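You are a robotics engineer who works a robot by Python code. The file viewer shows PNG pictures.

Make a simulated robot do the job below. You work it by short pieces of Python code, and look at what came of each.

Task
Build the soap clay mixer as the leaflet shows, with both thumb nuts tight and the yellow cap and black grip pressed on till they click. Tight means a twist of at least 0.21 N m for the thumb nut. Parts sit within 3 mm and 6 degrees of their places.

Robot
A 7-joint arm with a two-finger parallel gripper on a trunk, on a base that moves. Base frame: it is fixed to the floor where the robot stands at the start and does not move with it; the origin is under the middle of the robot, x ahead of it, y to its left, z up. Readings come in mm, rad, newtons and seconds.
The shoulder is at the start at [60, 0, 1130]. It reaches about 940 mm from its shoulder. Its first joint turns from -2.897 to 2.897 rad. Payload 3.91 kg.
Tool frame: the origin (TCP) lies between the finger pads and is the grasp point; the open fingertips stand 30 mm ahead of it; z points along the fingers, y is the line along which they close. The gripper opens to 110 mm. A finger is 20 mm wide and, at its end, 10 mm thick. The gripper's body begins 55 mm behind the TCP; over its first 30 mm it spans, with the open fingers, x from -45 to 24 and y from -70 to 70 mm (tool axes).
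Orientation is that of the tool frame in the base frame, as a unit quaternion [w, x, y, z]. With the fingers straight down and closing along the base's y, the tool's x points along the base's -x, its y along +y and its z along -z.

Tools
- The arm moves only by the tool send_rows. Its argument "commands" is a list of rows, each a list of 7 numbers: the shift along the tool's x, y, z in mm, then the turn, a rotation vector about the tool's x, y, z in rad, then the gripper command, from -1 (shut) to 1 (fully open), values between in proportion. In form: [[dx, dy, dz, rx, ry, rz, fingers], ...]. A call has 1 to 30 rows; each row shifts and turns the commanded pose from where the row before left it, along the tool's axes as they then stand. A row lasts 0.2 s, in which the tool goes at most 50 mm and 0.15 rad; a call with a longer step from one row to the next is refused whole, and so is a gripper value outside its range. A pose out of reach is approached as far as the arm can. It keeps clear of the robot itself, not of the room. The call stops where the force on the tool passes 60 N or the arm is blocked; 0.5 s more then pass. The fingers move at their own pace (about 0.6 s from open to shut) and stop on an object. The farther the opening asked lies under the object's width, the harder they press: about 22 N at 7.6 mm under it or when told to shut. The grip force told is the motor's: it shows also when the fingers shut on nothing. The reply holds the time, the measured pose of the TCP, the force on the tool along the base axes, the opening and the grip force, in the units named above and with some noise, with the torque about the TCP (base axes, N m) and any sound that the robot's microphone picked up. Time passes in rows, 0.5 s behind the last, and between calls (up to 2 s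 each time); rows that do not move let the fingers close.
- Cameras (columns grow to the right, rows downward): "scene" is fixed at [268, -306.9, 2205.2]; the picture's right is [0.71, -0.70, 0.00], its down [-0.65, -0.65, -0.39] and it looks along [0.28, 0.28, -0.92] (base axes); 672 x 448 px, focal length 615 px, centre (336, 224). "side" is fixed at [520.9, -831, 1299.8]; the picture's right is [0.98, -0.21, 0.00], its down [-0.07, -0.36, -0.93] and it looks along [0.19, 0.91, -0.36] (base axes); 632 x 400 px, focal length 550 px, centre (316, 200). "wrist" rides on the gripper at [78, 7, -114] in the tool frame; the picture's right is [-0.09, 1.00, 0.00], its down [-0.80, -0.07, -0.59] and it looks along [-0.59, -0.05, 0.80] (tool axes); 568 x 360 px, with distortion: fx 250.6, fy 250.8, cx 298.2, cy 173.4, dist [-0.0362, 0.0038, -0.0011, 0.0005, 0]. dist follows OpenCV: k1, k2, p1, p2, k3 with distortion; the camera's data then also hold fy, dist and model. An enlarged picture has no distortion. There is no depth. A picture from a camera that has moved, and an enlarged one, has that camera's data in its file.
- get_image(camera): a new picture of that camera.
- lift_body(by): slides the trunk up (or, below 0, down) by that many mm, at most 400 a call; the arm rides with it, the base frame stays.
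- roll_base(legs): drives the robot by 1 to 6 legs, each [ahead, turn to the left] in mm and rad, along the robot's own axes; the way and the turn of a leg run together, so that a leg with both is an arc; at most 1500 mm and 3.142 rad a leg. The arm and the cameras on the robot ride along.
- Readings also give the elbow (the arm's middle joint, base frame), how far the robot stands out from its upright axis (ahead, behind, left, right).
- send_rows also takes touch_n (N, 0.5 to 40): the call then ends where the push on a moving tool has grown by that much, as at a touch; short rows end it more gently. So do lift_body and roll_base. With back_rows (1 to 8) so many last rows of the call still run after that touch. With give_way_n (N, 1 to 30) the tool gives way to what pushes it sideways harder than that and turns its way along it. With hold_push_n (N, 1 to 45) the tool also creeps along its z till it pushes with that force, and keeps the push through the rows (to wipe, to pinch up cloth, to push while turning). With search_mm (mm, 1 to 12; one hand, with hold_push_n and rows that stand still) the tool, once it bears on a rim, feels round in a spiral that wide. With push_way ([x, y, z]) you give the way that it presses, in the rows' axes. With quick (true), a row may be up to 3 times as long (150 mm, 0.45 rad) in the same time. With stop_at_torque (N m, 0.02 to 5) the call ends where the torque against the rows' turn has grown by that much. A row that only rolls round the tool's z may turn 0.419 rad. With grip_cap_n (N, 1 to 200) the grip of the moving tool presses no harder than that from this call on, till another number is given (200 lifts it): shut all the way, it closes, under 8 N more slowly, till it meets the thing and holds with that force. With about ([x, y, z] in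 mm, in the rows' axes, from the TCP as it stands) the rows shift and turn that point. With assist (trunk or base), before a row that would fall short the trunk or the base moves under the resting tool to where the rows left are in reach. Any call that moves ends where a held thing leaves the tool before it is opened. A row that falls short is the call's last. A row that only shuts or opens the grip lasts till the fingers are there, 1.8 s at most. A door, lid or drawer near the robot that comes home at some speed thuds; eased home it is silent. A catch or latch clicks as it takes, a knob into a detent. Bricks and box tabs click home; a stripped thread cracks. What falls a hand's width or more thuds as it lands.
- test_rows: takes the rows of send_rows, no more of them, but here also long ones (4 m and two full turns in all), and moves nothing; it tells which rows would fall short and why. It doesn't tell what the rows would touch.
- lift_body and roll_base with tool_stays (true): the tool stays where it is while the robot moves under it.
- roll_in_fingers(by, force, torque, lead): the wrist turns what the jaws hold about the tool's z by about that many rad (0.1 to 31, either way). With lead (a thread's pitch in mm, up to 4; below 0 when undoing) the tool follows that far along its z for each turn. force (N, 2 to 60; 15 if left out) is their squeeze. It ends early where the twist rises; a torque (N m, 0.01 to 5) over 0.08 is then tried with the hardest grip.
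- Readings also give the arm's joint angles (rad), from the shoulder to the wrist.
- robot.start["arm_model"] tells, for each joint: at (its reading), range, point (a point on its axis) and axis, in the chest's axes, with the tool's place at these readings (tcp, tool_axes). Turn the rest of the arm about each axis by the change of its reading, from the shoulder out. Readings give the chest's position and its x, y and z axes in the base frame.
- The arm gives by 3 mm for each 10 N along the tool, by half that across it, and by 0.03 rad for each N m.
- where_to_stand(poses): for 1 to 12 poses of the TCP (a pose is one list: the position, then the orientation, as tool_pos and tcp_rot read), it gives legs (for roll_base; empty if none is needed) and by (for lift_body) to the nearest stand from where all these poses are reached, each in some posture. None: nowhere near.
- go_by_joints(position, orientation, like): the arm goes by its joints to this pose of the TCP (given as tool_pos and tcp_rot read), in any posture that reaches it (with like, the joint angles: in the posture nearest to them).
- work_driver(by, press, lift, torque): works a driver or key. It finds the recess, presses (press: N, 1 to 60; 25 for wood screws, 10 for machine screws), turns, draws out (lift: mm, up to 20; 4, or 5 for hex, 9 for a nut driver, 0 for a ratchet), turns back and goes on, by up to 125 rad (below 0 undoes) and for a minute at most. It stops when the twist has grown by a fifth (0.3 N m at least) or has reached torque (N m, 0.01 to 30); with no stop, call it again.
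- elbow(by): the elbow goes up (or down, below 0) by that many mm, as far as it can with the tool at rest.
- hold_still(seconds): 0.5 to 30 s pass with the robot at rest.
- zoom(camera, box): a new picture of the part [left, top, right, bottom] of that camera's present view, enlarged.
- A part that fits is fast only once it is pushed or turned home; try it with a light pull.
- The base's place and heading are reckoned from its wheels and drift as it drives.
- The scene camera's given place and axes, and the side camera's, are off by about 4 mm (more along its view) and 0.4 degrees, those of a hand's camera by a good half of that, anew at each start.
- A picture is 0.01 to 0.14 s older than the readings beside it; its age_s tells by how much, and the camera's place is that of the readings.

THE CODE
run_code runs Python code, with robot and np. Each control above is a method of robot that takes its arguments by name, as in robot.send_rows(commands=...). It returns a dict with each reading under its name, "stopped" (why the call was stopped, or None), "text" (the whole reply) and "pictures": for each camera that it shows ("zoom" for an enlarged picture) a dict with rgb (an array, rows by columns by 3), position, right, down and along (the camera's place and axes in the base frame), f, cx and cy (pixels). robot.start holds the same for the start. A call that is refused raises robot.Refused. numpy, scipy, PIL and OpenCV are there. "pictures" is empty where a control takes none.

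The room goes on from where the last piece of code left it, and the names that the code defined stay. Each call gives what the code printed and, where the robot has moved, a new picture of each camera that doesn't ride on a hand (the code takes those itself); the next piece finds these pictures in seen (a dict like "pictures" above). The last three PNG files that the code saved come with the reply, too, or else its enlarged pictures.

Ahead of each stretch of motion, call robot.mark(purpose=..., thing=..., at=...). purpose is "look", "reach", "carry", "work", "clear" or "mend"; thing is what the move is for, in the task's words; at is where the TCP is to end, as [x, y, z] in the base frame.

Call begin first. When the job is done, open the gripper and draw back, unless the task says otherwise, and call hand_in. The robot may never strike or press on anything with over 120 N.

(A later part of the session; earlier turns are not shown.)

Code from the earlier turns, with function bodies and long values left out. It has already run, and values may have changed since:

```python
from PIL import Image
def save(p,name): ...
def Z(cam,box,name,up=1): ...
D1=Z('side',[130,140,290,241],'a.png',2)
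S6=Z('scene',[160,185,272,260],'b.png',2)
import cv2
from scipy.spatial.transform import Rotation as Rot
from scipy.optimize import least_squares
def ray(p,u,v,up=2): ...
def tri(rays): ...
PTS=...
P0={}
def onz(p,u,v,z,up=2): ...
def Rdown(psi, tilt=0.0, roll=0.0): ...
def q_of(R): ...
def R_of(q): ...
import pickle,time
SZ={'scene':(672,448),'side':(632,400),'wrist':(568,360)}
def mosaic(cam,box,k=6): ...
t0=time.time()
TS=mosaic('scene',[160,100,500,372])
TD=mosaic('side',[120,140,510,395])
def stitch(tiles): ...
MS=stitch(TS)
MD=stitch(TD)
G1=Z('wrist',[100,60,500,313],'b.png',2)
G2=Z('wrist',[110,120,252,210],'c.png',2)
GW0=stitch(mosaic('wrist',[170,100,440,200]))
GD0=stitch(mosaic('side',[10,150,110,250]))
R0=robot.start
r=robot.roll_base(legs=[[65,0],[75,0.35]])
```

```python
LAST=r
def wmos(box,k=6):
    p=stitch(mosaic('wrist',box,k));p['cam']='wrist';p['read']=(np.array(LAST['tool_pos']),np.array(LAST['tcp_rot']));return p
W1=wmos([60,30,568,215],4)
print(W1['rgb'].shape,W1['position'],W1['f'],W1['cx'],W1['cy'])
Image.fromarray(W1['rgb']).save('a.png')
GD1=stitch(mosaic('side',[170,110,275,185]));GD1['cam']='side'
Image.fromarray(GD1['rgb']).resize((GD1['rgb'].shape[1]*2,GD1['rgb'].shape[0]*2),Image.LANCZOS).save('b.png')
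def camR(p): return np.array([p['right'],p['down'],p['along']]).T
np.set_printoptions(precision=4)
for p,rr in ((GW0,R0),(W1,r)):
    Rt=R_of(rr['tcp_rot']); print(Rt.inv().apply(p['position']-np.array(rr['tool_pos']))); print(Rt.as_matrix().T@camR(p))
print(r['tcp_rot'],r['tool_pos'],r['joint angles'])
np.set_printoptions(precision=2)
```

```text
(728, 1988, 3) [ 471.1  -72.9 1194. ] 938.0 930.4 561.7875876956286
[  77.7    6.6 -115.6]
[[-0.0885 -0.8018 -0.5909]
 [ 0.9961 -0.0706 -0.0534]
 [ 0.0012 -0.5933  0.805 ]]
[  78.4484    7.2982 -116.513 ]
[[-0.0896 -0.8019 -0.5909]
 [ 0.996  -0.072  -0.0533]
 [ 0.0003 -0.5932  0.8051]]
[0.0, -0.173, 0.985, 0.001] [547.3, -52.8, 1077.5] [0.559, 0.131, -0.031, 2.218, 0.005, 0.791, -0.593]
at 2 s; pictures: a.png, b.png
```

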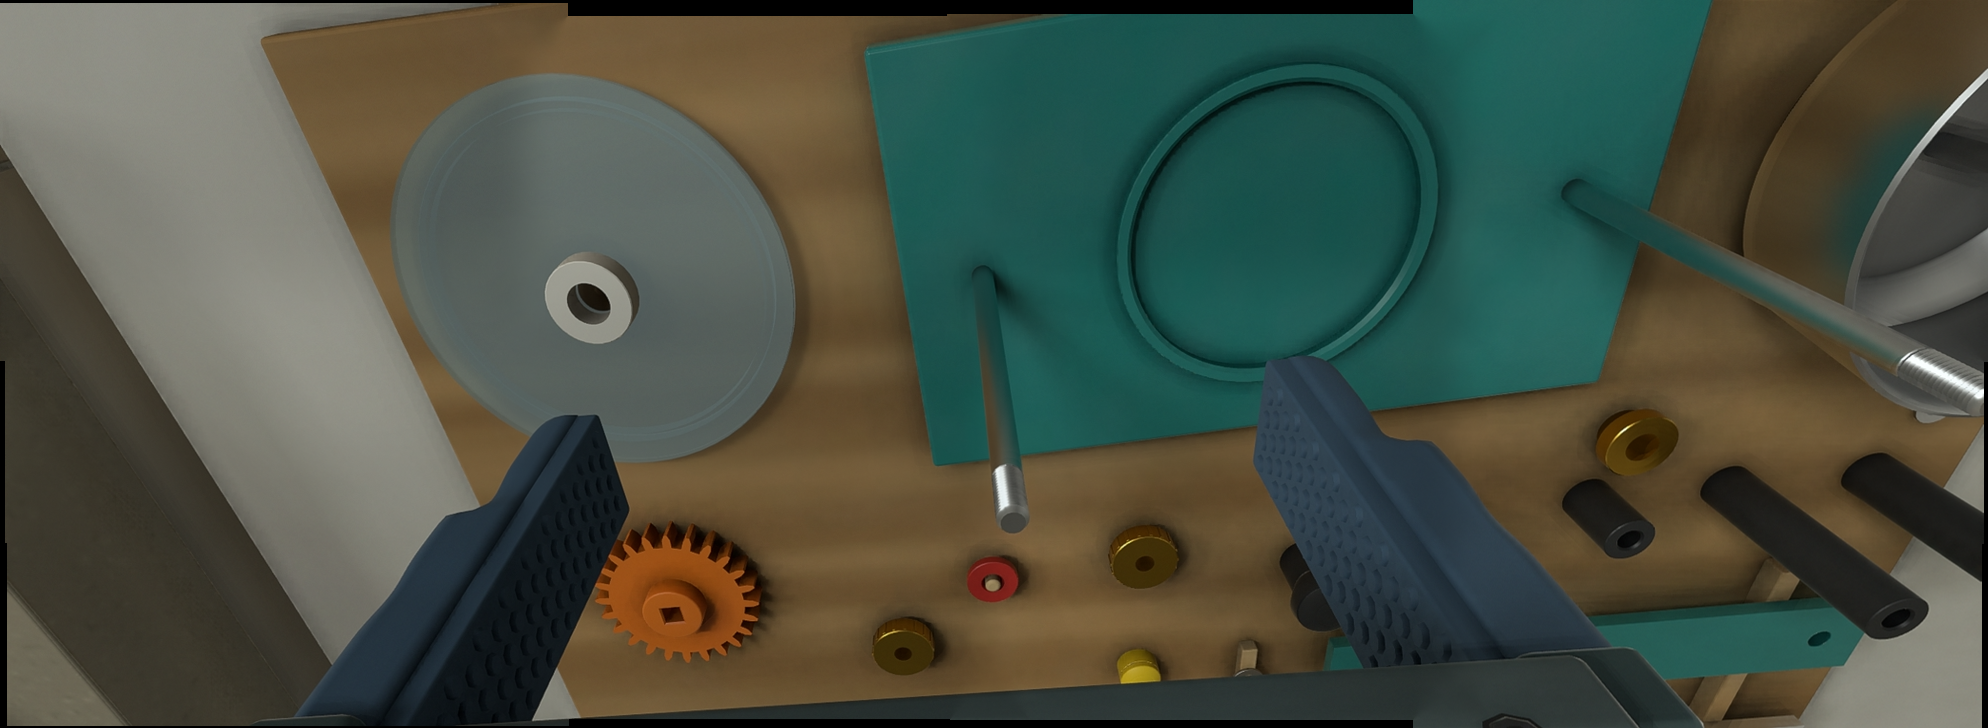

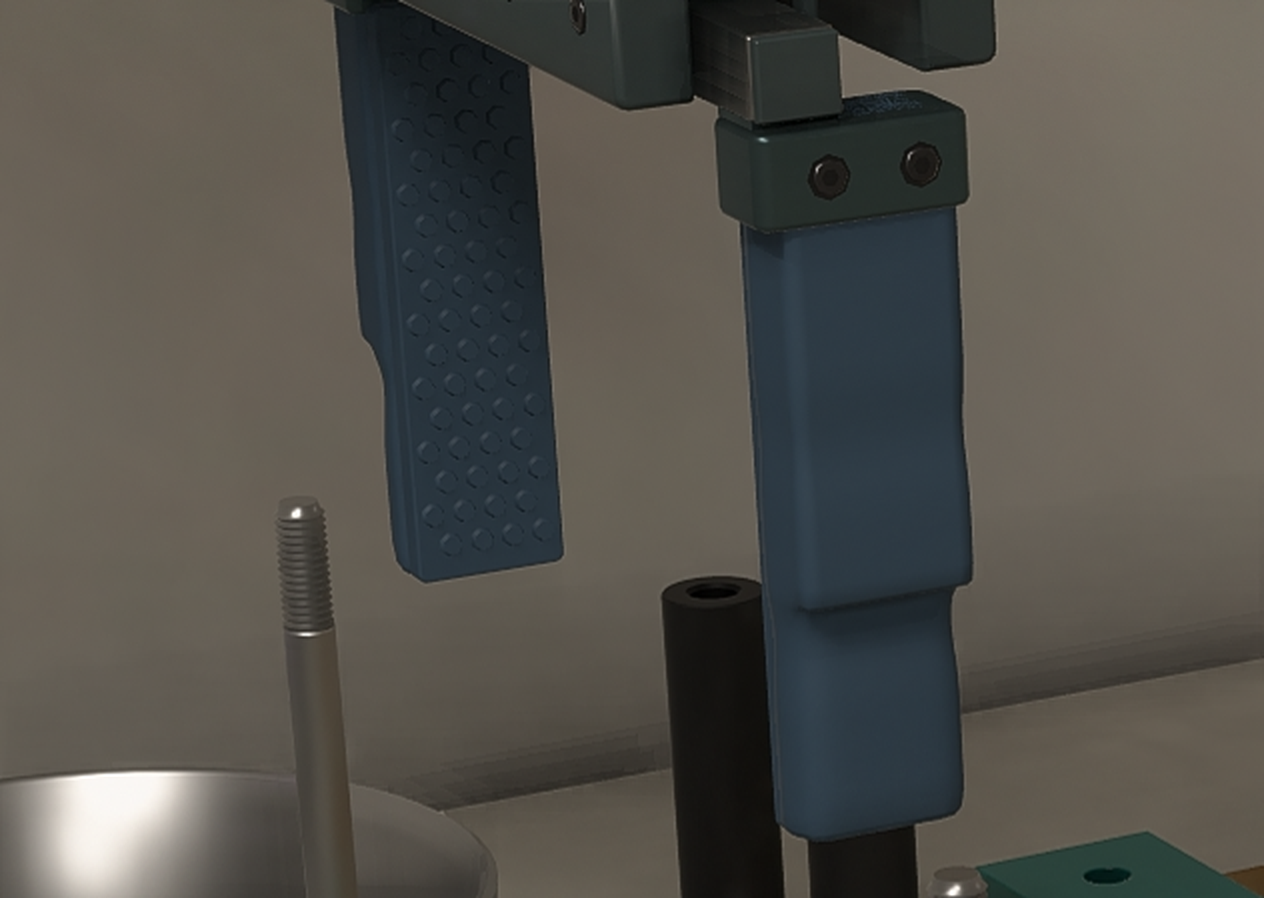

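```python
for i in range(5):
    r=robot.hold_still(seconds=0.5); p=robot.get_image(camera='wrist')['pictures']['wrist']
    print(r['tool_pos'],r['tcp_rot'],r['ft_force'],r['moment'],r['chest position'],'|',p['position'],np.round(p['along']*1e4),np.round(p['right']*1e4))
print(r['text'])
```

```text
[547.6, -52.5, 1077.4] [0.0, -0.173, 0.985, 0.001] [0.0, 0.3, -0.3] [0.02, 0.01, -0.04] [138.3, 13.3, 1130.7] | [ 471.4  -72.6 1193.9] [ 5732.  1529. -8051.] [-2555.  9668.    16.]
[547.6, -52.3, 1077.4] [0.0, -0.173, 0.985, 0.001] [-0.2, 0.2, 0.3] [0.01, -0.01, 0.03] [138.3, 13.3, 1130.7] | [ 471.4  -72.4 1193.9] [ 5731.  1532. -8051.] [-2561.  9667.    17.]
[545.9, -52.9, 1077.7] [0.0, -0.173, 0.985, 0.001] [0.3, -0.3, -0.1] [0.0, -0.01, 0.04] [138.3, 13.3, 1130.7] | [ 471.4  -72.4 1193.9] [ 5731.  1533. -8051.] [-2562.  9666.    17.]
[545.9, -53.0, 1077.7] [0.0, -0.173, 0.985, 0.001] [-0.1, -0.3, 0.1] [0.0, -0.03, -0.01] [138.3, 13.3, 1130.7] | [ 471.4  -72.4 1193.9] [ 5731.  1532. -8051.] [-2561.  9667.    17.]
[545.9, -53.0, 1077.7] [0.0, -0.173, 0.985, 0.001] [0.7, -0.1, 0.0] [-0.01, -0.03, -0.02] [138.3, 13.3, 1130.7] | [ 471.4  -72.5 1193.9] [ 5731.  1532. -8051.] [-2560.  9667.    16.]
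t: 5.0
tool_pos: [545.9, -53.0, 1077.7]
tcp_rot: [0.0, -0.173, 0.985, 0.001]
ft_force: [0.7, -0.1, 0.0]
mean force: [-0.1, -0.2, -0.22]
moment: [-0.01, -0.03, -0.02]
grip_width: 110.0
grip_force: 0.0
joint angles: [0.559, 0.131, -0.031, 2.218, 0.005, 0.791, -0.593]
elbow: [279.4, 15.2, 1501.5]
trunk travel left (down, up): [-575.0, 35.0]
robot x, y, heading: [139.4, 14.1, 0.346]
stands out: [422.0, 256.0, 258.0, 271.0]
chest position: [138.3, 13.3, 1130.7]
chest axes: [[0.9403, 0.3404, 0.0], [-0.3404, 0.9403, 0.0], [0.0, 0.0, 1.0]]
at 5 s; pictures: scene, side
```

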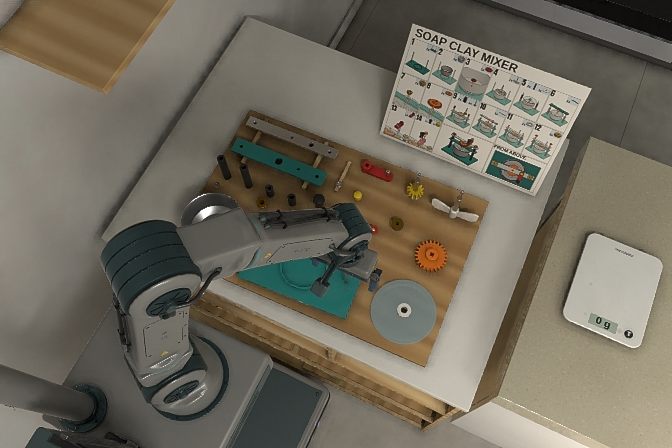

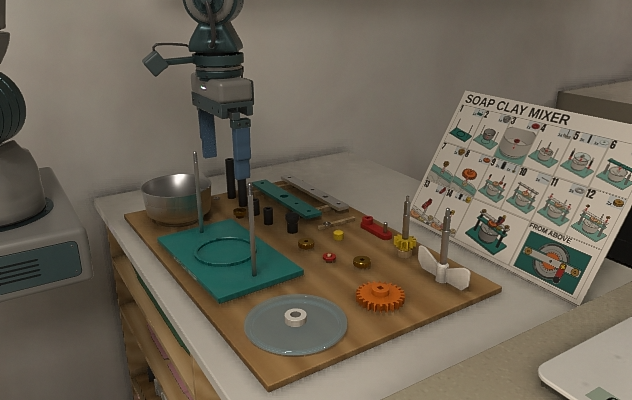

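```python
LAST=r
from scipy.ndimage import map_coordinates,gaussian_filter
CORR={'scene':np.zeros(6),'side':np.zeros(6),'wrist':np.zeros(6)}   # camera-frame corrections: shift mm, rotvec
def orth(M):
    U,_,Vt=np.linalg.svd(M);return U@Vt
def pose(p,corr=None):
    c=(CORR if corr is None else corr)[p['cam']]
    if '_R' not in p: p['_R']=orth(camR(p))
    R=p['_R']; return np.array(p['position'],float)+R@c[:3], R@Rot.from_rotvec(c[3:]).as_matrix()
def proj(p,X,corr=None):
    o,R=pose(p,corr); Y=(np.asarray(X,float)-o)@R
    return np.stack([p['cx']+p['f']*Y[...,0]/Y[...,2],p['cy']+p['f']*Y[...,1]/Y[...,2]],-1)
def rayc(p,u,v):
    o,R=pose(p); d=R@np.array([(u-p['cx'])/p['f'],(v-p['cy'])/p['f'],1]); return o,d/np.linalg.norm(d)
def atz(p,u,v,z):
    o,d=rayc(p,u,v); return o+d*(z-o[2])/d[2]
def circ(c,r,a,R=None):
    v=np.stack([np.cos(a),np.sin(a),0*a],-1)*r
    if R is not None: v=v@R.T
    return np.asarray(c,float)+v
def smooth(p):
    if '_g' not in p: p['_g']=gaussian_filter(p['rgb'].astype(np.float32),(0.8,0.8,0))
    return p['_g']
def edges(p,pts,nrm,w,pol=0):
    g=smooth(p); s=np.arange(-w,w+.01,0.25)
    Q=pts[:,None,:]+nrm[:,None,:]*s[None,:,None]
    I=np.stack([map_coordinates(g[...,k],[Q[...,1],Q[...,0]],order=1,mode='nearest') for k in range(3)],-1)
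    I=np.sqrt(I+4)*16
    D=gaussian_filter(np.gradient(I,axis=1),(0,2,0))*4
    G=np.linalg.norm(D,axis=-1) if pol==0 else np.maximum(pol*D.sum(-1)/1.73,0)
    j=G.argmax(1); m=G.max(1); ok=(j>0)&(j<len(s)-1)
    return pts+nrm*s[j][:,None],m,ok
def fitcirc(p,c,r,ws=(6,3,2),pol=0,arc=None,R=None,fixr=False,n=90,ret=False):
    c=np.array(c,float); a=np.linspace(0,2*np.pi,n,endpoint=False) if arc is None else np.concatenate([np.radians(np.linspace(*q,n)) for q in np.atleast_2d(arc)])
    Rm=np.eye(3) if R is None else R
    for w in ws:
        P=proj(p,circ(c,r,a,R)); T=proj(p,circ(c,r,a+1e-3,R))-P; N=np.stack([T[:,1],-T[:,0]],-1); N/=np.linalg.norm(N,axis=1)[:,None]
        N*=np.sign(((proj(p,circ(c,r+.1,a,R))-P)*N).sum(1))[:,None]
        E,m,ok=edges(p,P,N,w,pol); wt=np.minimum(m/(np.median(m)+1e-6),1)*ok
        def res(x): return ((proj(p,circ(c+Rm@[x[0],x[1],0],r+(0 if fixr else x[2]),a,R))-E)*N).sum(1)*wt
        s=least_squares(res,[0,0,0],loss='cauchy',f_scale=max(0.4,w/8)); c=c+Rm@[s.x[0],s.x[1],0]; r=r+(0 if fixr else s.x[2])
    e=np.median(np.abs(s.fun[wt>0])) if (wt>0).any() else 9
    return (c,r,e,E[wt>0.3]) if ret else (c,r,e)
def crop(p,X,half,out=300,circles=(),pts=(),lines=(),label='',gamma=0.7):
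    u=proj(p,X) if len(X)==3 else np.array(X,float); o,R=pose(p)
    hp=half*p['f']/((np.asarray(X)-o)@R[:,2]) if len(X)==3 else half
    s=out/(2*hp); M=np.array([[s,0,out/2-s*u[0]],[0,s,out/2-s*u[1]]])
    im=cv2.warpAffine(p['rgb'],M,(out,out),flags=cv2.INTER_CUBIC); im=(255*(im/255.)**gamma).astype(np.uint8)
    tf=lambda P:(P@M[:,:2].T+M[:,2])
    for cc in circles:
        for q in tf(proj(p,circ(cc[0],cc[1],np.linspace(0,2*np.pi,36,endpoint=False),cc[2] if len(cc)>2 else None))): cv2.circle(im,(int(q[0]*16),int(q[1]*16)),14,(0,255,0),-1,cv2.LINE_AA,4)
    for X_ in pts:
        q=tf(proj(p,X_) if len(X_)==3 else np.array(X_,float)); cv2.drawMarker(im,(int(round(q[0])),int(round(q[1]))),(255,0,255),cv2.MARKER_CROSS,9,1)
    for L in lines:
        q=tf(proj(p,np.array(L,float))); cv2.polylines(im,[(q*16).astype(np.int32)],False,(0,255,255),1,cv2.LINE_AA,4)
    cv2.putText(im,label,(3,14),0,0.5,(255,255,255),1); return im
def sheet(ims,name,cols=5):
    h,w=ims[0].shape[:2]; rows=(len(ims)+cols-1)//cols; S=np.zeros((rows*h,min(cols,len(ims))*w,3),np.uint8)
    for i,im in enumerate(ims): S[i//cols*h:i//cols*h+h,i%cols*w:i%cols*w+w]=im
    Image.fromarray(S).save(name)
for k in ['lid','gear','rodR','redpeg','nut1','nut2','bush','short2','short1','long2','tealL','tealC','bNR','bFR','bFL']: print(k,proj(W1,P0[k]))
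# fingers in wrist camera
Rt=R_of([0,0,1,0]);T=np.array([361.9,-200.1,1077.8])
print([proj(GW0,T+Rt.apply([x,y,30])) for y in(-55,55) for x in(10,-10)])
ims=[crop(GW0,u,40,400,pts=[u]) for u in [(241,206),(290,355),(1294,120),(1272,278)]]
sheet(ims,'a.png')
```

```text
lid [610.19 319.68]
gear [688.64 626.07]
rodR [1038.98  536.83]
redpeg [1006.01  596.51]
nut1 [1156.6   574.56]
nut2 [916.9  664.19]
bush [1649.33  459.54]
short2 [1492.15  563.79]
short1 [1637.25  551.81]
long2 [1904.25  629.24]
tealL [1825.61  648.05]
tealC [1599.31  666.67]
bNR [886.47  73.6 ]
bFR [949.54 477.93]
bFL [1603.21  393.63]
[array([264.67, 180.49]), array([314.27, 335.87]), array([1295.13,   96.36]), array([1273.  ,  263.26])]
at 5 s; pictures: a.png
```

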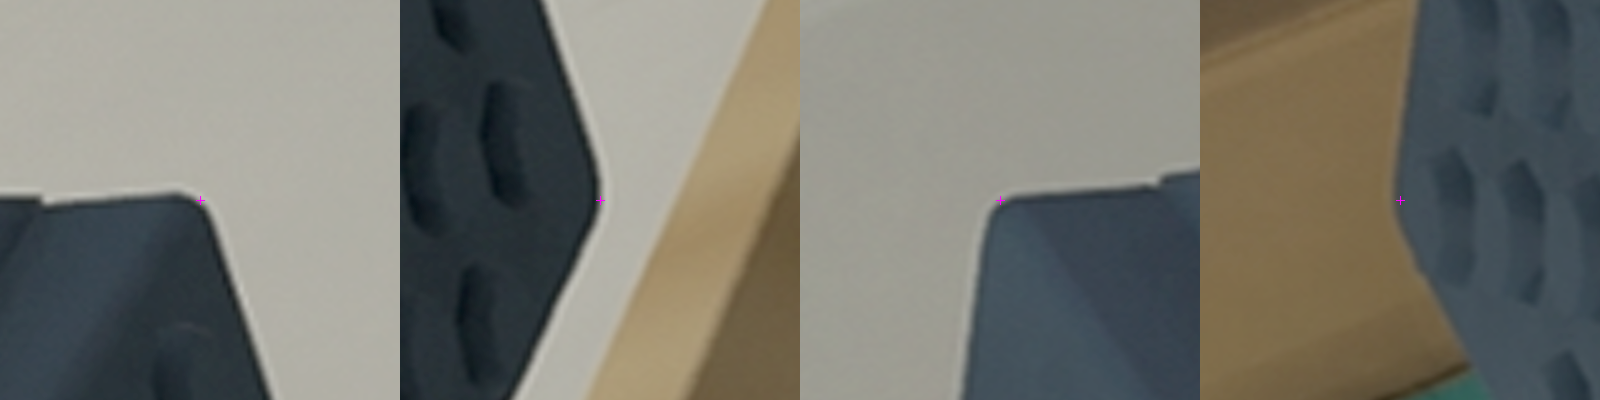

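```python
RAD={'long1':9.6,'long2':9.6,'short1':9.6,'short2':9.6,'bush':6.3,'washA':8,'tealL':4.7,'tealC':10.3,'tealP':4.5,'tealR':4.7,'greyL':4.7,'greyC':4.7,'greyP':7,'greyR':4.7,'washB':8,'nut1':4,'nut2':4,'lid':8}
OBS=[]  # (name,pic,uv,sigma)
def init_from(p,k):
    src=PTS[k][0 if p['cam']=='scene' else 1]; q,u,v=src
    u=u/2-.5;v=v/2-.5
    return ((u-q['cx'])/q['f']*p['f']+p['cx'],(v-q['cy'])/q['f']*p['f']+p['cy'])
W1i={'lid':(588,303),'nut1':(1144,564),'nut2':(903,654),'bush':(1641,446),'short1':(1630,539),'long2':(1897,615),'tealL':(1819,638)}
FIT={}
for p,nm in((MS,'S'),(MD,'D'),(W1,'W')):
    ims=[]
    for k,r0 in RAD.items():
        if nm=='W':
            if k not in W1i: continue
            uv=W1i[k]
        else: uv=init_from(p,k)
        c,r_,e=fitcirc(p,atz(p,*uv,P0[k][2]),r0,ws=(3,2,1.5))
        FIT[nm,k]=(p,proj(p,c),r_,e)
        ims.append(crop(p,c,13,260,circles=[(c,r_)],label=f'{k} r{r_:.2f} e{e:.2f}'))
    sheet(ims,{'S':'a','D':'b','W':'c'}[nm]+'.png',6)
```

```text
at 5 s; pictures: a.png, b.png, c.png
```

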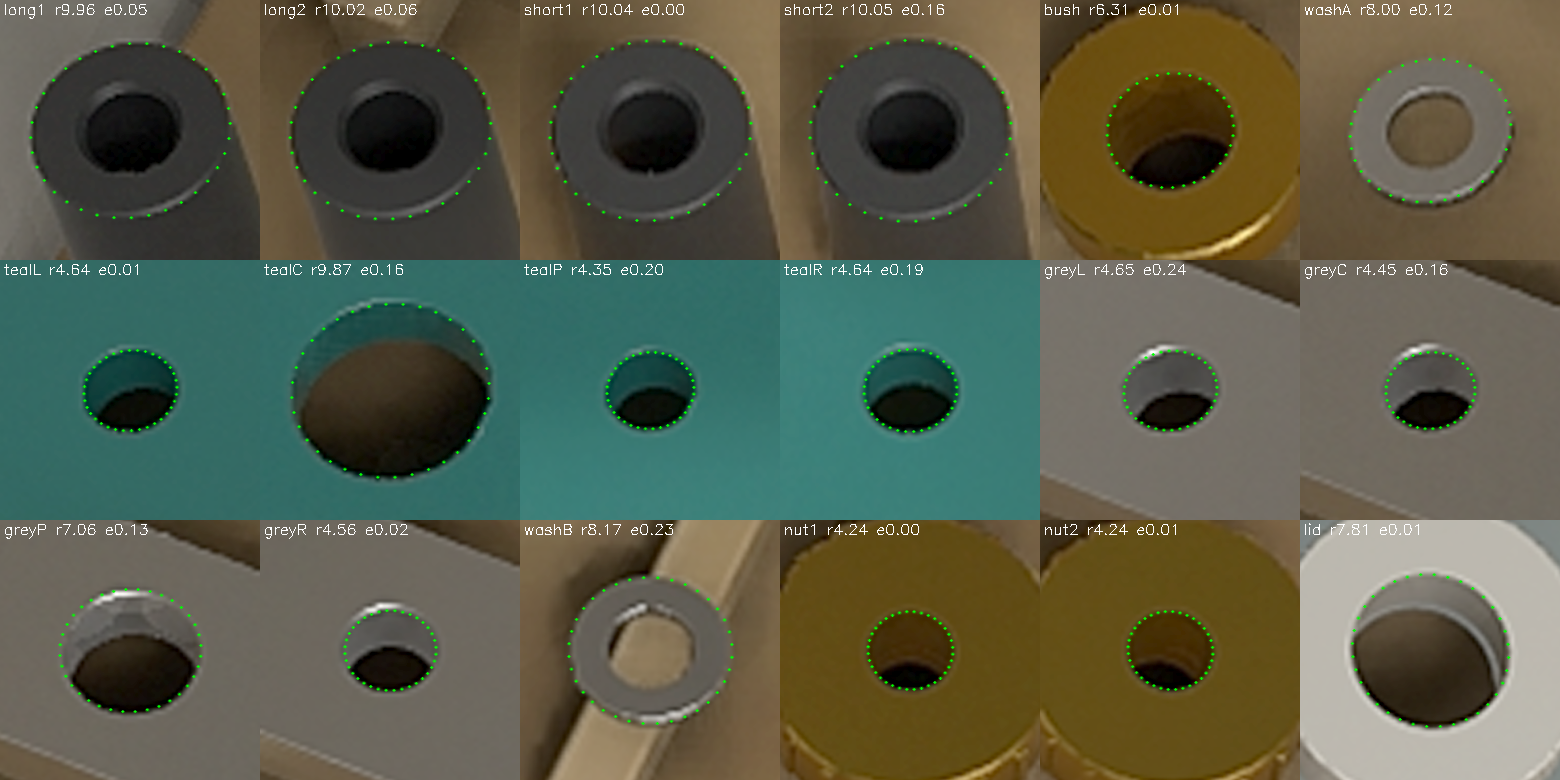

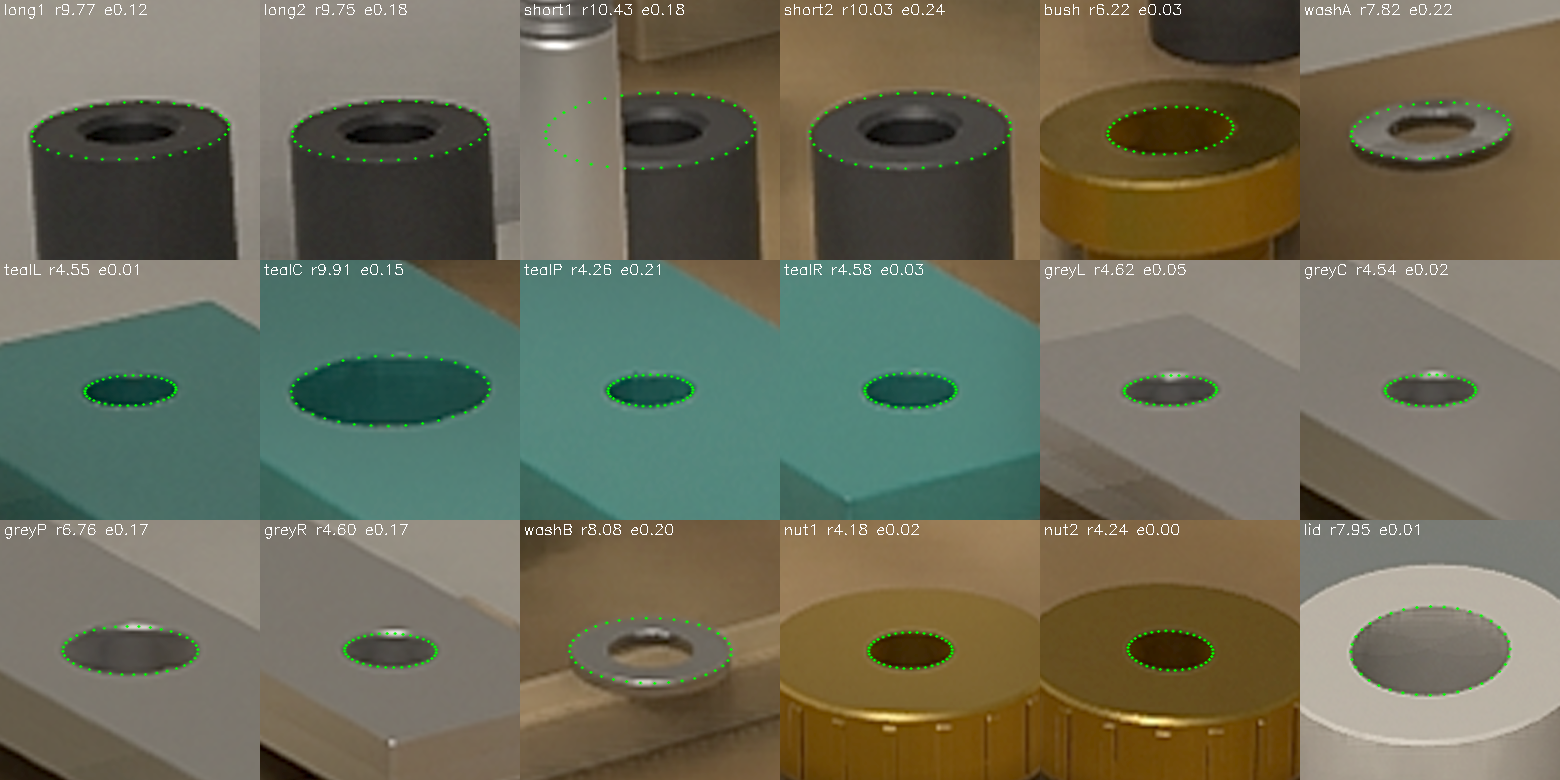

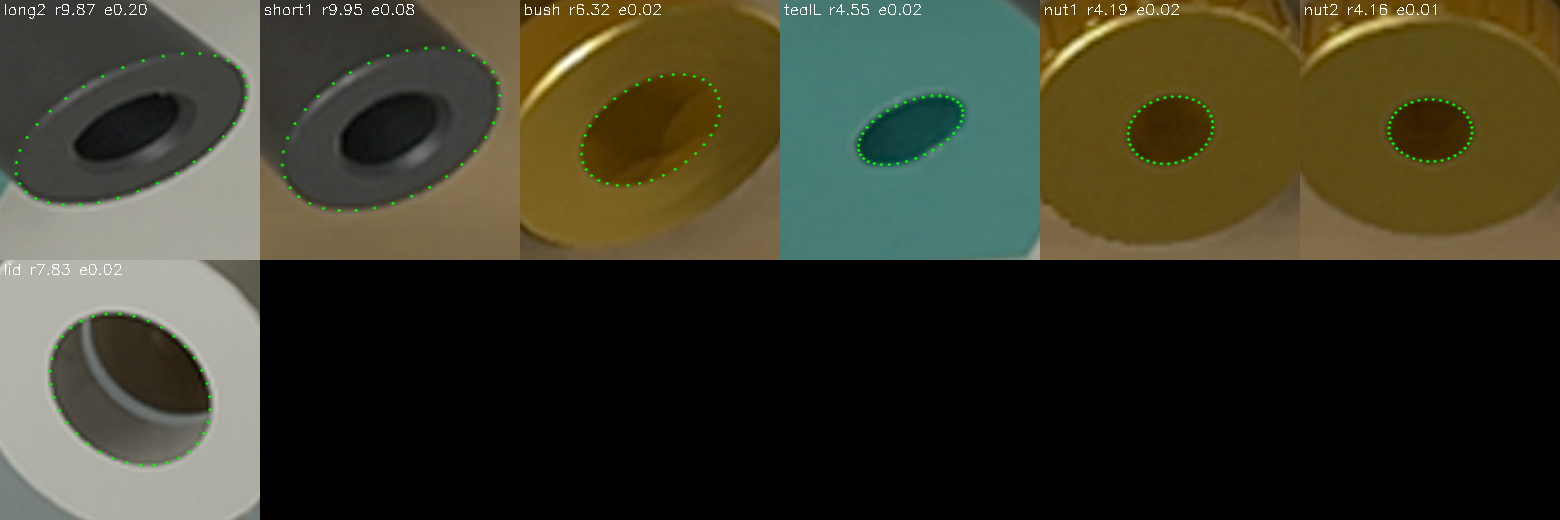

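```python
ims=[]
def addfit(nm,p,k,uv,z,r0,half=8,**kw):
    c,r_,e=fitcirc(p,atz(p,*uv,z),r0,**kw); FIT[nm,k]=(p,proj(p,c),r_,e); ims.append(crop(p,c,half,260,circles=[(c,r_)],label=f'{nm} {k} r{r_:.2f} e{e:.2f}')); return c,r_
for k in('rodL','rodR','pinion','paddle','crankP','redpeg'):
    for p,nm in((MS,'S'),(MD,'D')):
        uv=init_from(p,k); ims.append(crop(p,atz(p,*uv,P0[k][2]),8,260,pts=[uv],label=nm+k))
ims.append(crop(W1,(1013,522),40,260,pts=[(1013,522)]))
ims.append(crop(W1,(993,584),40,260,pts=[(993,584)]))
sheet(ims,'a.png',6)
ims=[]
cen=(P0['rodL']+P0['rodR'])/2; 
for p,nm in((MS,'S'),(MD,'D')):
    ims.append(crop(p,[cen[0],cen[1],852],62,600,circles=[([cen[0],cen[1],852],53.5),([cen[0],cen[1],852],48.5)]))
sheet(ims,'b.png',3)
def z2m(q,u,v,p): u=u/2-.5;v=v/2-.5; return ((u-q['cx'])/q['f']*p['f']+p['cx'],(v-q['cy'])/q['f']*p['f']+p['cy'])
x,e=tri([ray(S6,622,436),ray(D1,365,362)]);print(x,e)
ims=[crop(p,x,85,750,circles=[(x,70)]) for p in(MS,MD)]
sheet(ims,'c.png')
```

```text
[458.59 291.46 908.68] [np.float64(1.1369319631865582), np.float64(1.136931963186495)]
at 5 s; pictures: a.png, b.png, c.png
```

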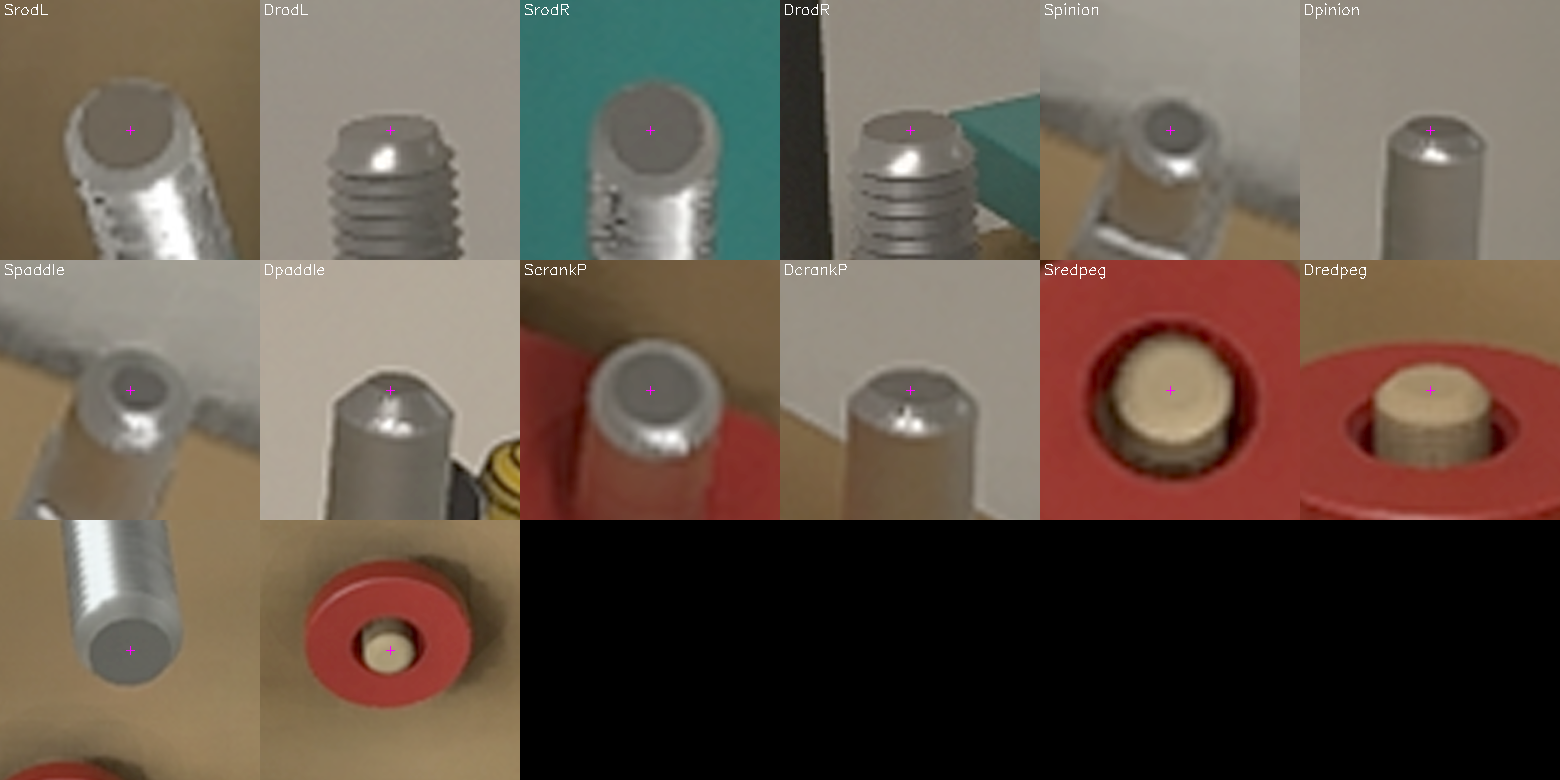

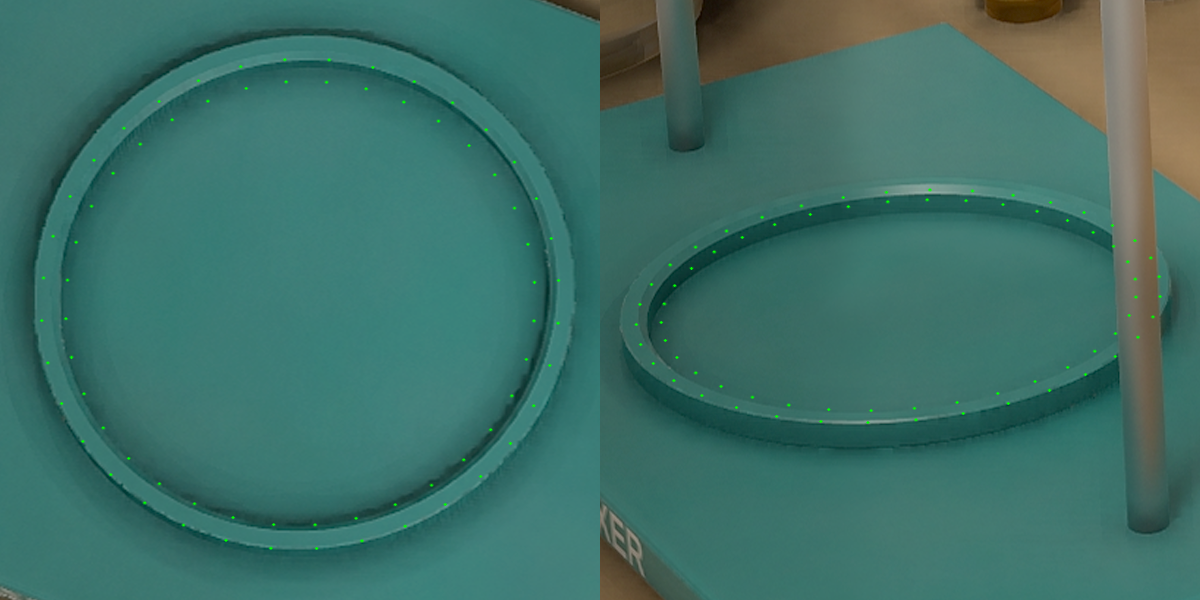

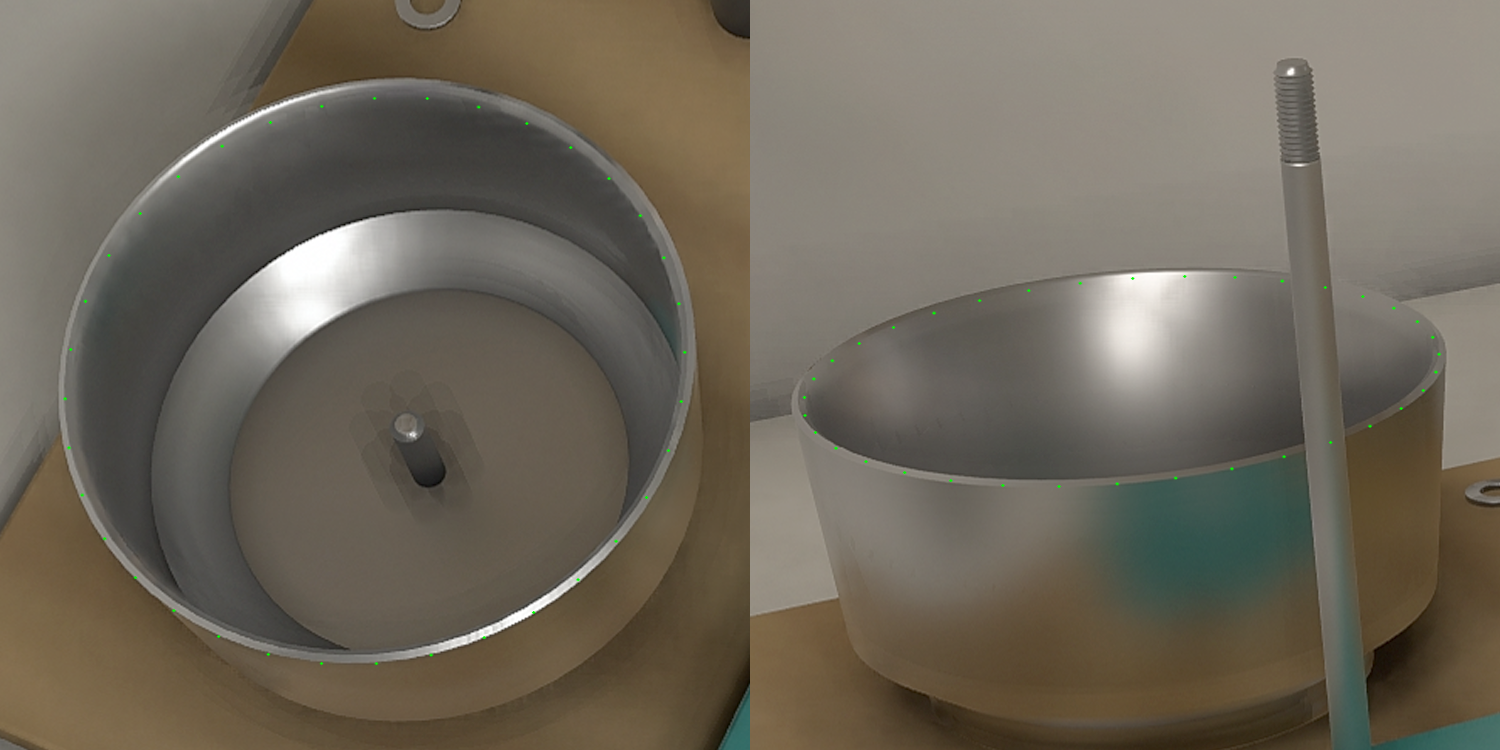

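```python
off={('S','rodL'):(-3,-3),('D','rodL'):(-2,-1),('S','rodR'):(6,2),('D','rodR'):(1,-3),('S','pinion'):(4,-4),('D','pinion'):(8,-2),('S','paddle'):(8,-3),('D','paddle'):(5,-6),('S','crankP'):(7,-3),('D','crankP'):(3,-4)}
OBS=[]
for (nm,k),(p,uv,r_,e) in FIT.items():
    OBS.append((k,p,np.array(uv),1.5 if (nm,k)==('D','short1') else 0.5))
for (nm,k),d in off.items():
    p=MS if nm=='S' else MD; uv=np.array(init_from(p,k)); o,R=pose(p); s=16*p['f']/((P0[k]-o)@R[:,2])/260
    OBS.append((k,p,uv+np.array(d)*s,0.6))
OBS.append(('rodR',W1,np.array([1013,522.6]),0.6))
for k in('bFL','bFR','bNL','bNR','gear','crankH'):
    for p in(MS,MD): OBS.append((k,p,np.array(init_from(p,k)),1.5))
OBS.append(('gear',W1,np.array([671,614.5]),1.2))
M_R=Rdown(0).as_matrix().T@orth(camR(GW0)); M_t=np.array([78,6.6,-115.])
def tool_of(p):
    Rc=orth(camR(p)); Rt=Rc@M_R.T; return np.array(p['position'],float)-Rt@M_t,Rt
FOBS=[(GW0,GW0,(1,-1),(241,203)),(GW0,GW0,(-1,-1),(291,356)),(GW0,GW0,(1,1),(1293,119)),(GW0,GW0,(-1,1),(1270,279)),
      (GD1,W1,(1,1),(424/2-.5,583/2-.5)),(GD1,W1,(-1,1),(564/2-.5,559/2-.5))]
SAMEZ=[['tealL','tealC','tealP','tealR','greyL','greyC','greyP','greyR'],['nut1','nut2'],['long1','long2'],['short1','short2'],['rodL','rodR'],['bFL','bFR','bNL','bNR']]
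P={k:v.copy() for k,v in P0.items()}; FING=np.array([10,55,30.])
def BA(verbose=True):
    global FING
    names=sorted({o[0] for o in OBS}); idx={k:i for i,k in enumerate(names)}
    pics={}
    for k,p,uv,s in OBS: pics.setdefault(id(p),[p,[],[],[]]); g=pics[id(p)]; g[1].append(idx[k]); g[2].append(uv); g[3].append(s)
    wp=[i for i,g in pics.items() if g[0]['cam']=='wrist']
    def unpack(x): return {'scene':x[0:6]*SC,'side':x[6:12]*SC,'wrist':x[12:18]*SC},x[18:21],x[21:21+3*len(names)].reshape(-1,3),x[21+3*len(names):].reshape(-1,6)
    SC=np.array([1,1,1,1e-3,1e-3,1e-3])
    def res(x,split=False):
        corr,fg,X,dw=unpack(x); out=[]
        for i,(p,ii,uv,s) in pics.items():
            c=corr
            if i in wp: c=dict(wrist=corr['wrist']+dw[wp.index(i)]*SC)
            out.append(((proj(p,X[ii],c)-np.array(uv))/np.array(s)[:,None]).ravel())
        if split: return out
        for p,pw,(sx,sy),uv in FOBS:
            T,Rt=tool_of(pw); out.append((proj(p,T+Rt@(fg*[sx,sy,1]),corr)-uv)/(2.0 if p['cam']=='wrist' else 1.0))
        out.append((fg-[10,55,30])/[0.7,1.0,0.7])
        out.append(x[0:12]/np.array([6,6,8,9,9,9]*2)); out.append(x[12:18]/np.array([2.5,2.5,3.5,4.5,4.5,4.5]))
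        out.append((dw/np.array([.1,.1,.1,.3,.3,.3])).ravel())
        for g in SAMEZ:
            z=X[[idx[k] for k in g],2]; out.append((z-z.mean())/0.15)
        return np.concatenate(out)
    x0=np.concatenate([CORR['scene']/SC,CORR['side']/SC,CORR['wrist']/SC,FING,np.concatenate([P[k] for k in names]),np.zeros(6*len(wp))])
    s=least_squares(res,x0,loss='soft_l1',f_scale=2,x_scale='jac'); corr,FING,X,dw=unpack(s.x); CORR.update(corr)
    cov=np.linalg.inv(s.jac.T@s.jac); sd=np.sqrt(np.diag(cov))
    dP={k:X[idx[k]]-P[k] for k in names}
    for k in names: P[k]=X[idx[k]].copy()
    print('cost',s.cost,len(s.fun)-len(x0)); print('scene',s.x[:6],'side',s.x[6:12]); print('wrist',s.x[12:18],'sd',sd[12:18],'fing',FING); print('dw',dw.round(2).tolist())
    for (p,ii,uv,sg),rr in zip(pics.values(),res(s.x,True)):
        rr=rr.reshape(-1,2)*np.array(sg)[:,None]; print(p['cam'],'rms px',np.sqrt((rr**2).mean()).round(2),[(names[i],q.round(1).tolist()) for i,q,g in zip(ii,rr,sg) if np.abs(q).max()>2.5*g])
    if verbose:
        for k in names: print(k,P[k],'sd',sd[21+3*idx[k]:24+3*idx[k]],'moved',dP[k])
BA()
print(np.linalg.norm(P['rodL']-P['rodR']),np.linalg.norm(P['tealL']-P['tealR']),np.linalg.norm(P['greyL']-P['greyR']),np.linalg.norm(P['tealC']-P['tealP']))
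```

```text
cost 7.3642859321234235 79
scene [ 4.74 -1.81  1.12 -8.15 -2.06  4.01] side [-2.91  1.14 -1.1  -2.72  0.48  3.82]
wrist [ 0.76 -2.17  1.33 -2.77 -1.75 -0.17] sd [0.36 0.54 1.06 2.02 1.92 1.58] fing [ 9.71 55.81 29.85]
dw [[0.0, -0.01, -0.0, -0.0, -0.01, -0.02]]
scene rms px 0.23 []
side rms px 0.32 []
wrist rms px 0.14 []
bFL [562.13 227.36 847.05] sd [0.75 1.79 1.43] moved [-4.51 -8.21 -0.21]
bFR [667.05 -18.3  847.08] sd [0.87 0.84 1.43] moved [-5.66 -7.75  0.05]
bNL [417.1  164.9  847.04] sd [0.91 1.47 1.43] moved [-4.02 -7.31  0.45]
bNR [522.26 -80.2  847.01] sd [0.54 0.7  1.43] moved [-5.2  -7.64  1.63]
bush [582.25 263.12 849.96] sd [0.72 1.85 1.44] moved [-4.72 -8.73 -0.56]
crankH [832.59 151.9  855.93] sd [1.71 1.62 1.67] moved [-6.48 -9.62 -0.45]
crankP [853.17 100.12 865.87] sd [1.72 1.22 1.48] moved [-6.56 -9.76  0.01]
gear [ 770.99 -117.83  855.94] sd [1.34 0.81 1.49] moved [-6.95 -8.39  0.81]
greyC [757.05 342.1  853.77] sd [1.42 2.35 1.51] moved [ -5.22 -10.1   -1.35]
greyL [719.35 439.79 853.77] sd [1.38 2.88 1.52] moved [ -4.87 -10.22  -1.5 ]
greyP [776.62 292.33 853.72] sd [1.46 2.09 1.51] moved [-5.51 -9.75 -1.15]
greyR [794.77 244.42 853.77] sd [1.51 1.85 1.51] moved [ -5.94 -10.02  -1.06]
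lid [ 628.34 -162.01  854.91] sd [0.68 0.72 1.38] moved [-5.69 -7.51  0.88]
long1 [572.81 382.83 927.58] sd [0.85 2.45 1.16] moved [-3.74 -8.73 -1.38]
long2 [594.32 327.02 927.59] sd [0.78 2.14 1.16] moved [-3.97 -8.86 -1.  ]
nut1 [692.42  87.23 847.92] sd [0.92 0.99 1.44] moved [-5.46 -8.6  -0.34]
nut2 [774.3   -6.44 847.91] sd [1.3  0.74 1.45] moved [-6.29 -8.87 -0.04]
paddle [891.44 -81.67 965.42] sd [1.86 0.78 1.11] moved [-6.72 -8.8  -0.16]
pinion [863.17  19.68 950.43] sd [1.71 0.86 1.16] moved [-6.01 -8.85 -0.78]
rodL [ 500.94  169.82 1011.5 ] sd [0.48 1.25 0.81] moved [-3.37 -6.87 -0.83]
rodR [ 583.26  -22.79 1011.52] sd [0.3  0.29 0.79] moved [-4.07 -7.49 -0.16]
short1 [615.75 271.27 867.59] sd [0.8  1.89 1.38] moved [-5.06 -8.91 -1.14]
short2 [637.37 215.49 867.58] sd [0.79 1.61 1.37] moved [-4.97 -8.6  -0.86]
tealC [686.3  315.45 853.78] sd [1.09 2.17 1.5 ] moved [-5.04 -9.88 -0.79]
tealL [648.56 413.14 853.78] sd [1.09 2.71 1.5 ] moved [-4.28 -9.37 -1.25]
tealP [705.69 265.2  853.78] sd [1.12 1.91 1.5 ] moved [-5.03 -9.29 -1.02]
tealR [723.99 217.74 853.78] sd [1.15 1.66 1.49] moved [-5.47 -9.68 -0.44]
washA [538.33 383.81 835.32] sd [0.89 2.55 1.54] moved [-4.01 -8.88 -0.57]
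washB [751.6  168.67 843.49] sd [1.26 1.46 1.52] moved [-6.04 -9.96 -0.12]
209.46318312415033 209.45428642366622 209.41658410624936 53.85957628803254
at 5 s; pictures: none, as the robot has not moved
```

```python
import inspect
DIST=[('rodL','rodR',210),('tealL','tealR',210),('greyL','greyR',210)]
def BA(verbose=True):
    global FING
    names=sorted({o[0] for o in OBS}); idx={k:i for i,k in enumerate(names)}
    pics={}
    for k,p,uv,s in OBS: pics.setdefault(id(p),[p,[],[],[]]); g=pics[id(p)]; g[1].append(idx[k]); g[2].append(uv); g[3].append(s)
    wp=[i for i,g in pics.items() if g[0]['cam']=='wrist']
    SC=np.array([1,1,1,1e-3,1e-3,1e-3])
    def unpack(x): return {'scene':x[0:6]*SC,'side':x[6:12]*SC,'wrist':x[12:18]*SC},x[18:21],x[21:21+3*len(names)].reshape(-1,3),x[21+3*len(names):].reshape(-1,6)
    def res(x,split=False):
        corr,fg,X,dw=unpack(x); out=[]
        for i,(p,ii,uv,s) in pics.items():
            c=corr
            if i in wp: c=dict(wrist=corr['wrist']+dw[wp.index(i)]*SC)
            out.append(((proj(p,X[ii],c)-np.array(uv))/np.array(s)[:,None]).ravel())
        if split: return out
        for p,pw,(sx,sy),uv in FOBS:
            T,Rt=tool_of(pw); out.append((proj(p,T+Rt@(fg*[sx,sy,1]),corr)-uv)/(2.0 if p['cam']=='wrist' else 1.0))
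        out.append((fg-[10,55,30])/[0.7,1.0,0.7])
        out.append(x[0:12]/np.array([6,6,8,9,9,9]*2)); out.append(x[12:18]/np.array([2.5,2.5,3.5,4.5,4.5,4.5]))
        out.append((dw/np.array(DWS)).ravel())
        for g in SAMEZ:
            z=X[[idx[k] for k in g],2]; out.append((z-z.mean())/0.15)
        out.append(np.array([(np.linalg.norm(X[idx[a]]-X[idx[b]])-d)/0.3 for a,b,d in DIST]))
        return np.concatenate(out)
    x0=np.concatenate([CORR['scene']/SC,CORR['side']/SC,CORR['wrist']/SC,FING,np.concatenate([P[k] for k in names]),np.zeros(6*len(wp))])
    s=least_squares(res,x0,loss='soft_l1',f_scale=2,x_scale='jac'); corr,FING,X,dw=unpack(s.x); CORR.update(corr)
    cov=np.linalg.inv(s.jac.T@s.jac); sd=np.sqrt(np.diag(cov))
    dP={k:X[idx[k]]-P[k] for k in names}
    for k in names: P[k]=X[idx[k]].copy()
    print('cost',s.cost,len(s.fun)-len(x0)); print('scene',s.x[:6],'side',s.x[6:12]); print('wrist',s.x[12:18],'sd',sd[12:18],'fing',FING); print('dw',dw.round(2).tolist())
    for (p,ii,uv,sg),rr in zip(pics.values(),res(s.x,True)):
        rr=rr.reshape(-1,2)*np.array(sg)[:,None]; print(p['cam'],len(ii),'rms px',np.sqrt((rr**2).mean()).round(2),[(names[i],q.round(1).tolist()) for i,q,g in zip(ii,rr,sg) if np.abs(q).max()>2.5*g])
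    for k in names:
        if verbose is True or (verbose and k in verbose): print(k,P[k],'sd',sd[21+3*idx[k]:24+3*idx[k]],'moved',dP[k])
DWS=[.1,.1,.1,.3,.3,.3]
BA(['rodL','rodR','tealC','paddle','long1','bFL'])
# bowl rim
c0=np.array([454.5,283.5,908.5]); out=[]
for p in(MS,MD):
    c,r_,e=fitcirc(p,c0,71.7,ws=(4,2,2)); out.append(rayc(p,*proj(p,c))); print(c,r_,e)
B,e=tri(out);print(B,e); 
ims=[crop(p,B,85,750,circles=[(B,71.7)]) for p in(MS,MD)];sheet(ims,'a.png')
def rz(p,u,v,axis):
    # point of the ray nearest to a vertical axis -> (signed radius, z)
    o,d=rayc(p,u,v); t=((axis[:2]-o[:2])@d[:2])/(d[:2]@d[:2]); X=o+t*d; w=X[:2]-axis[:2]
    return np.round([(w[0]*d[1]-w[1]*d[0])/np.linalg.norm(d[:2]),X[2]],2)
def sideview(p,axis,z0,z1,halfw,scale=8,name=None,step=5,gamma=0.7):
    # rectified view on the vertical plane through the axis that faces the camera, with mm grid ticks
    o,R=pose(p); d=axis[:2]-o[:2]; d/=np.linalg.norm(d); e=np.array([d[1],-d[0],0])
    xs=np.arange(-halfw,halfw,1/scale); zs=np.arange(z1,z0,-1/scale)
    X=np.array([axis[0],axis[1],0])+xs[None,:,None]*e+zs[:,None,None]*np.array([0,0,1.]); U=proj(p,X).astype(np.float32)
    im=cv2.remap(p['rgb'],U[...,0],U[...,1],cv2.INTER_CUBIC); im=(255*(im/255.)**gamma).astype(np.uint8)
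    for z in np.arange(np.ceil(z0/step)*step,z1,step):
        y=int(round((z1-z)*scale)); cv2.line(im,(0,y),(12,y),(0,255,255),1); cv2.line(im,(int(halfw*scale)-3,y),(int(halfw*scale)+3,y),(0,255,255),1); cv2.putText(im,str(int(z)),(14,y+4),0,0.4,(0,255,255),1)
    for x in np.arange(-np.floor(halfw/5)*5,halfw,5):
        u=int(round((x+halfw)*scale)); cv2.line(im,(u,0),(u,10 if x%10==0 else 5),(0,255,255),1)
    if name: Image.fromarray(im).save(name)
    return im
sideview(MD,B,810,935,85,8,'b.png')
ims=[sideview(MD,P['paddle'],820,972,55,7),sideview(MD,P['pinion'],820,972,28,7),sideview(MD,P['crankH'],820,972,18,7),sideview(MD,P['crankP'],820,972,18,7)]
Image.fromarray(np.hstack(ims)).save('c.png')
```

```text
cost 7.482475653840617 82
scene [ 4.97 -1.81 -1.75 -7.95 -2.26  4.06] side [-2.61  1.34 -2.98 -2.66  0.5   3.83]
wrist [ 0.73 -2.15  1.03 -2.8  -1.56 -0.11] sd [0.34 0.53 0.85 2.01 1.84 1.57] fing [ 9.73 55.92 29.89]
dw [[0.0, -0.01, -0.01, -0.0, -0.0, -0.02]]
scene 29 rms px 0.23 []
side 29 rms px 0.32 []
wrist 9 rms px 0.14 []
bFL [562.18 228.12 846.51] sd [0.74 0.86 0.88] moved [ 0.06  0.76 -0.54]
long1 [572.89 383.97 927.24] sd [0.83 0.64 0.92] moved [ 0.09  1.14 -0.34]
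paddle [892.27 -81.71 965.17] sd [0.68 0.78 0.97] moved [ 0.83 -0.04 -0.25]
rodL [ 500.84  170.38 1011.37] sd [0.44 0.36 0.75] moved [-0.1   0.56 -0.14]
rodR [ 583.35  -22.71 1011.38] sd [0.23 0.24 0.74] moved [ 0.09  0.08 -0.13]
tealC [686.66 316.44 853.25] sd [0.79 0.7  1.02] moved [ 0.36  0.99 -0.53]
[455.7  285.38 908.5 ] 71.97896801064616 0.06769321337175176
[455.64 285.19 908.5 ] 71.94989112930789 0.18924210288589827
[455.67 285.4  908.44] [np.float64(0.037396462785734684), np.float64(0.03739646278573449)]
at 5 s; pictures: a.png, b.png, c.png
```

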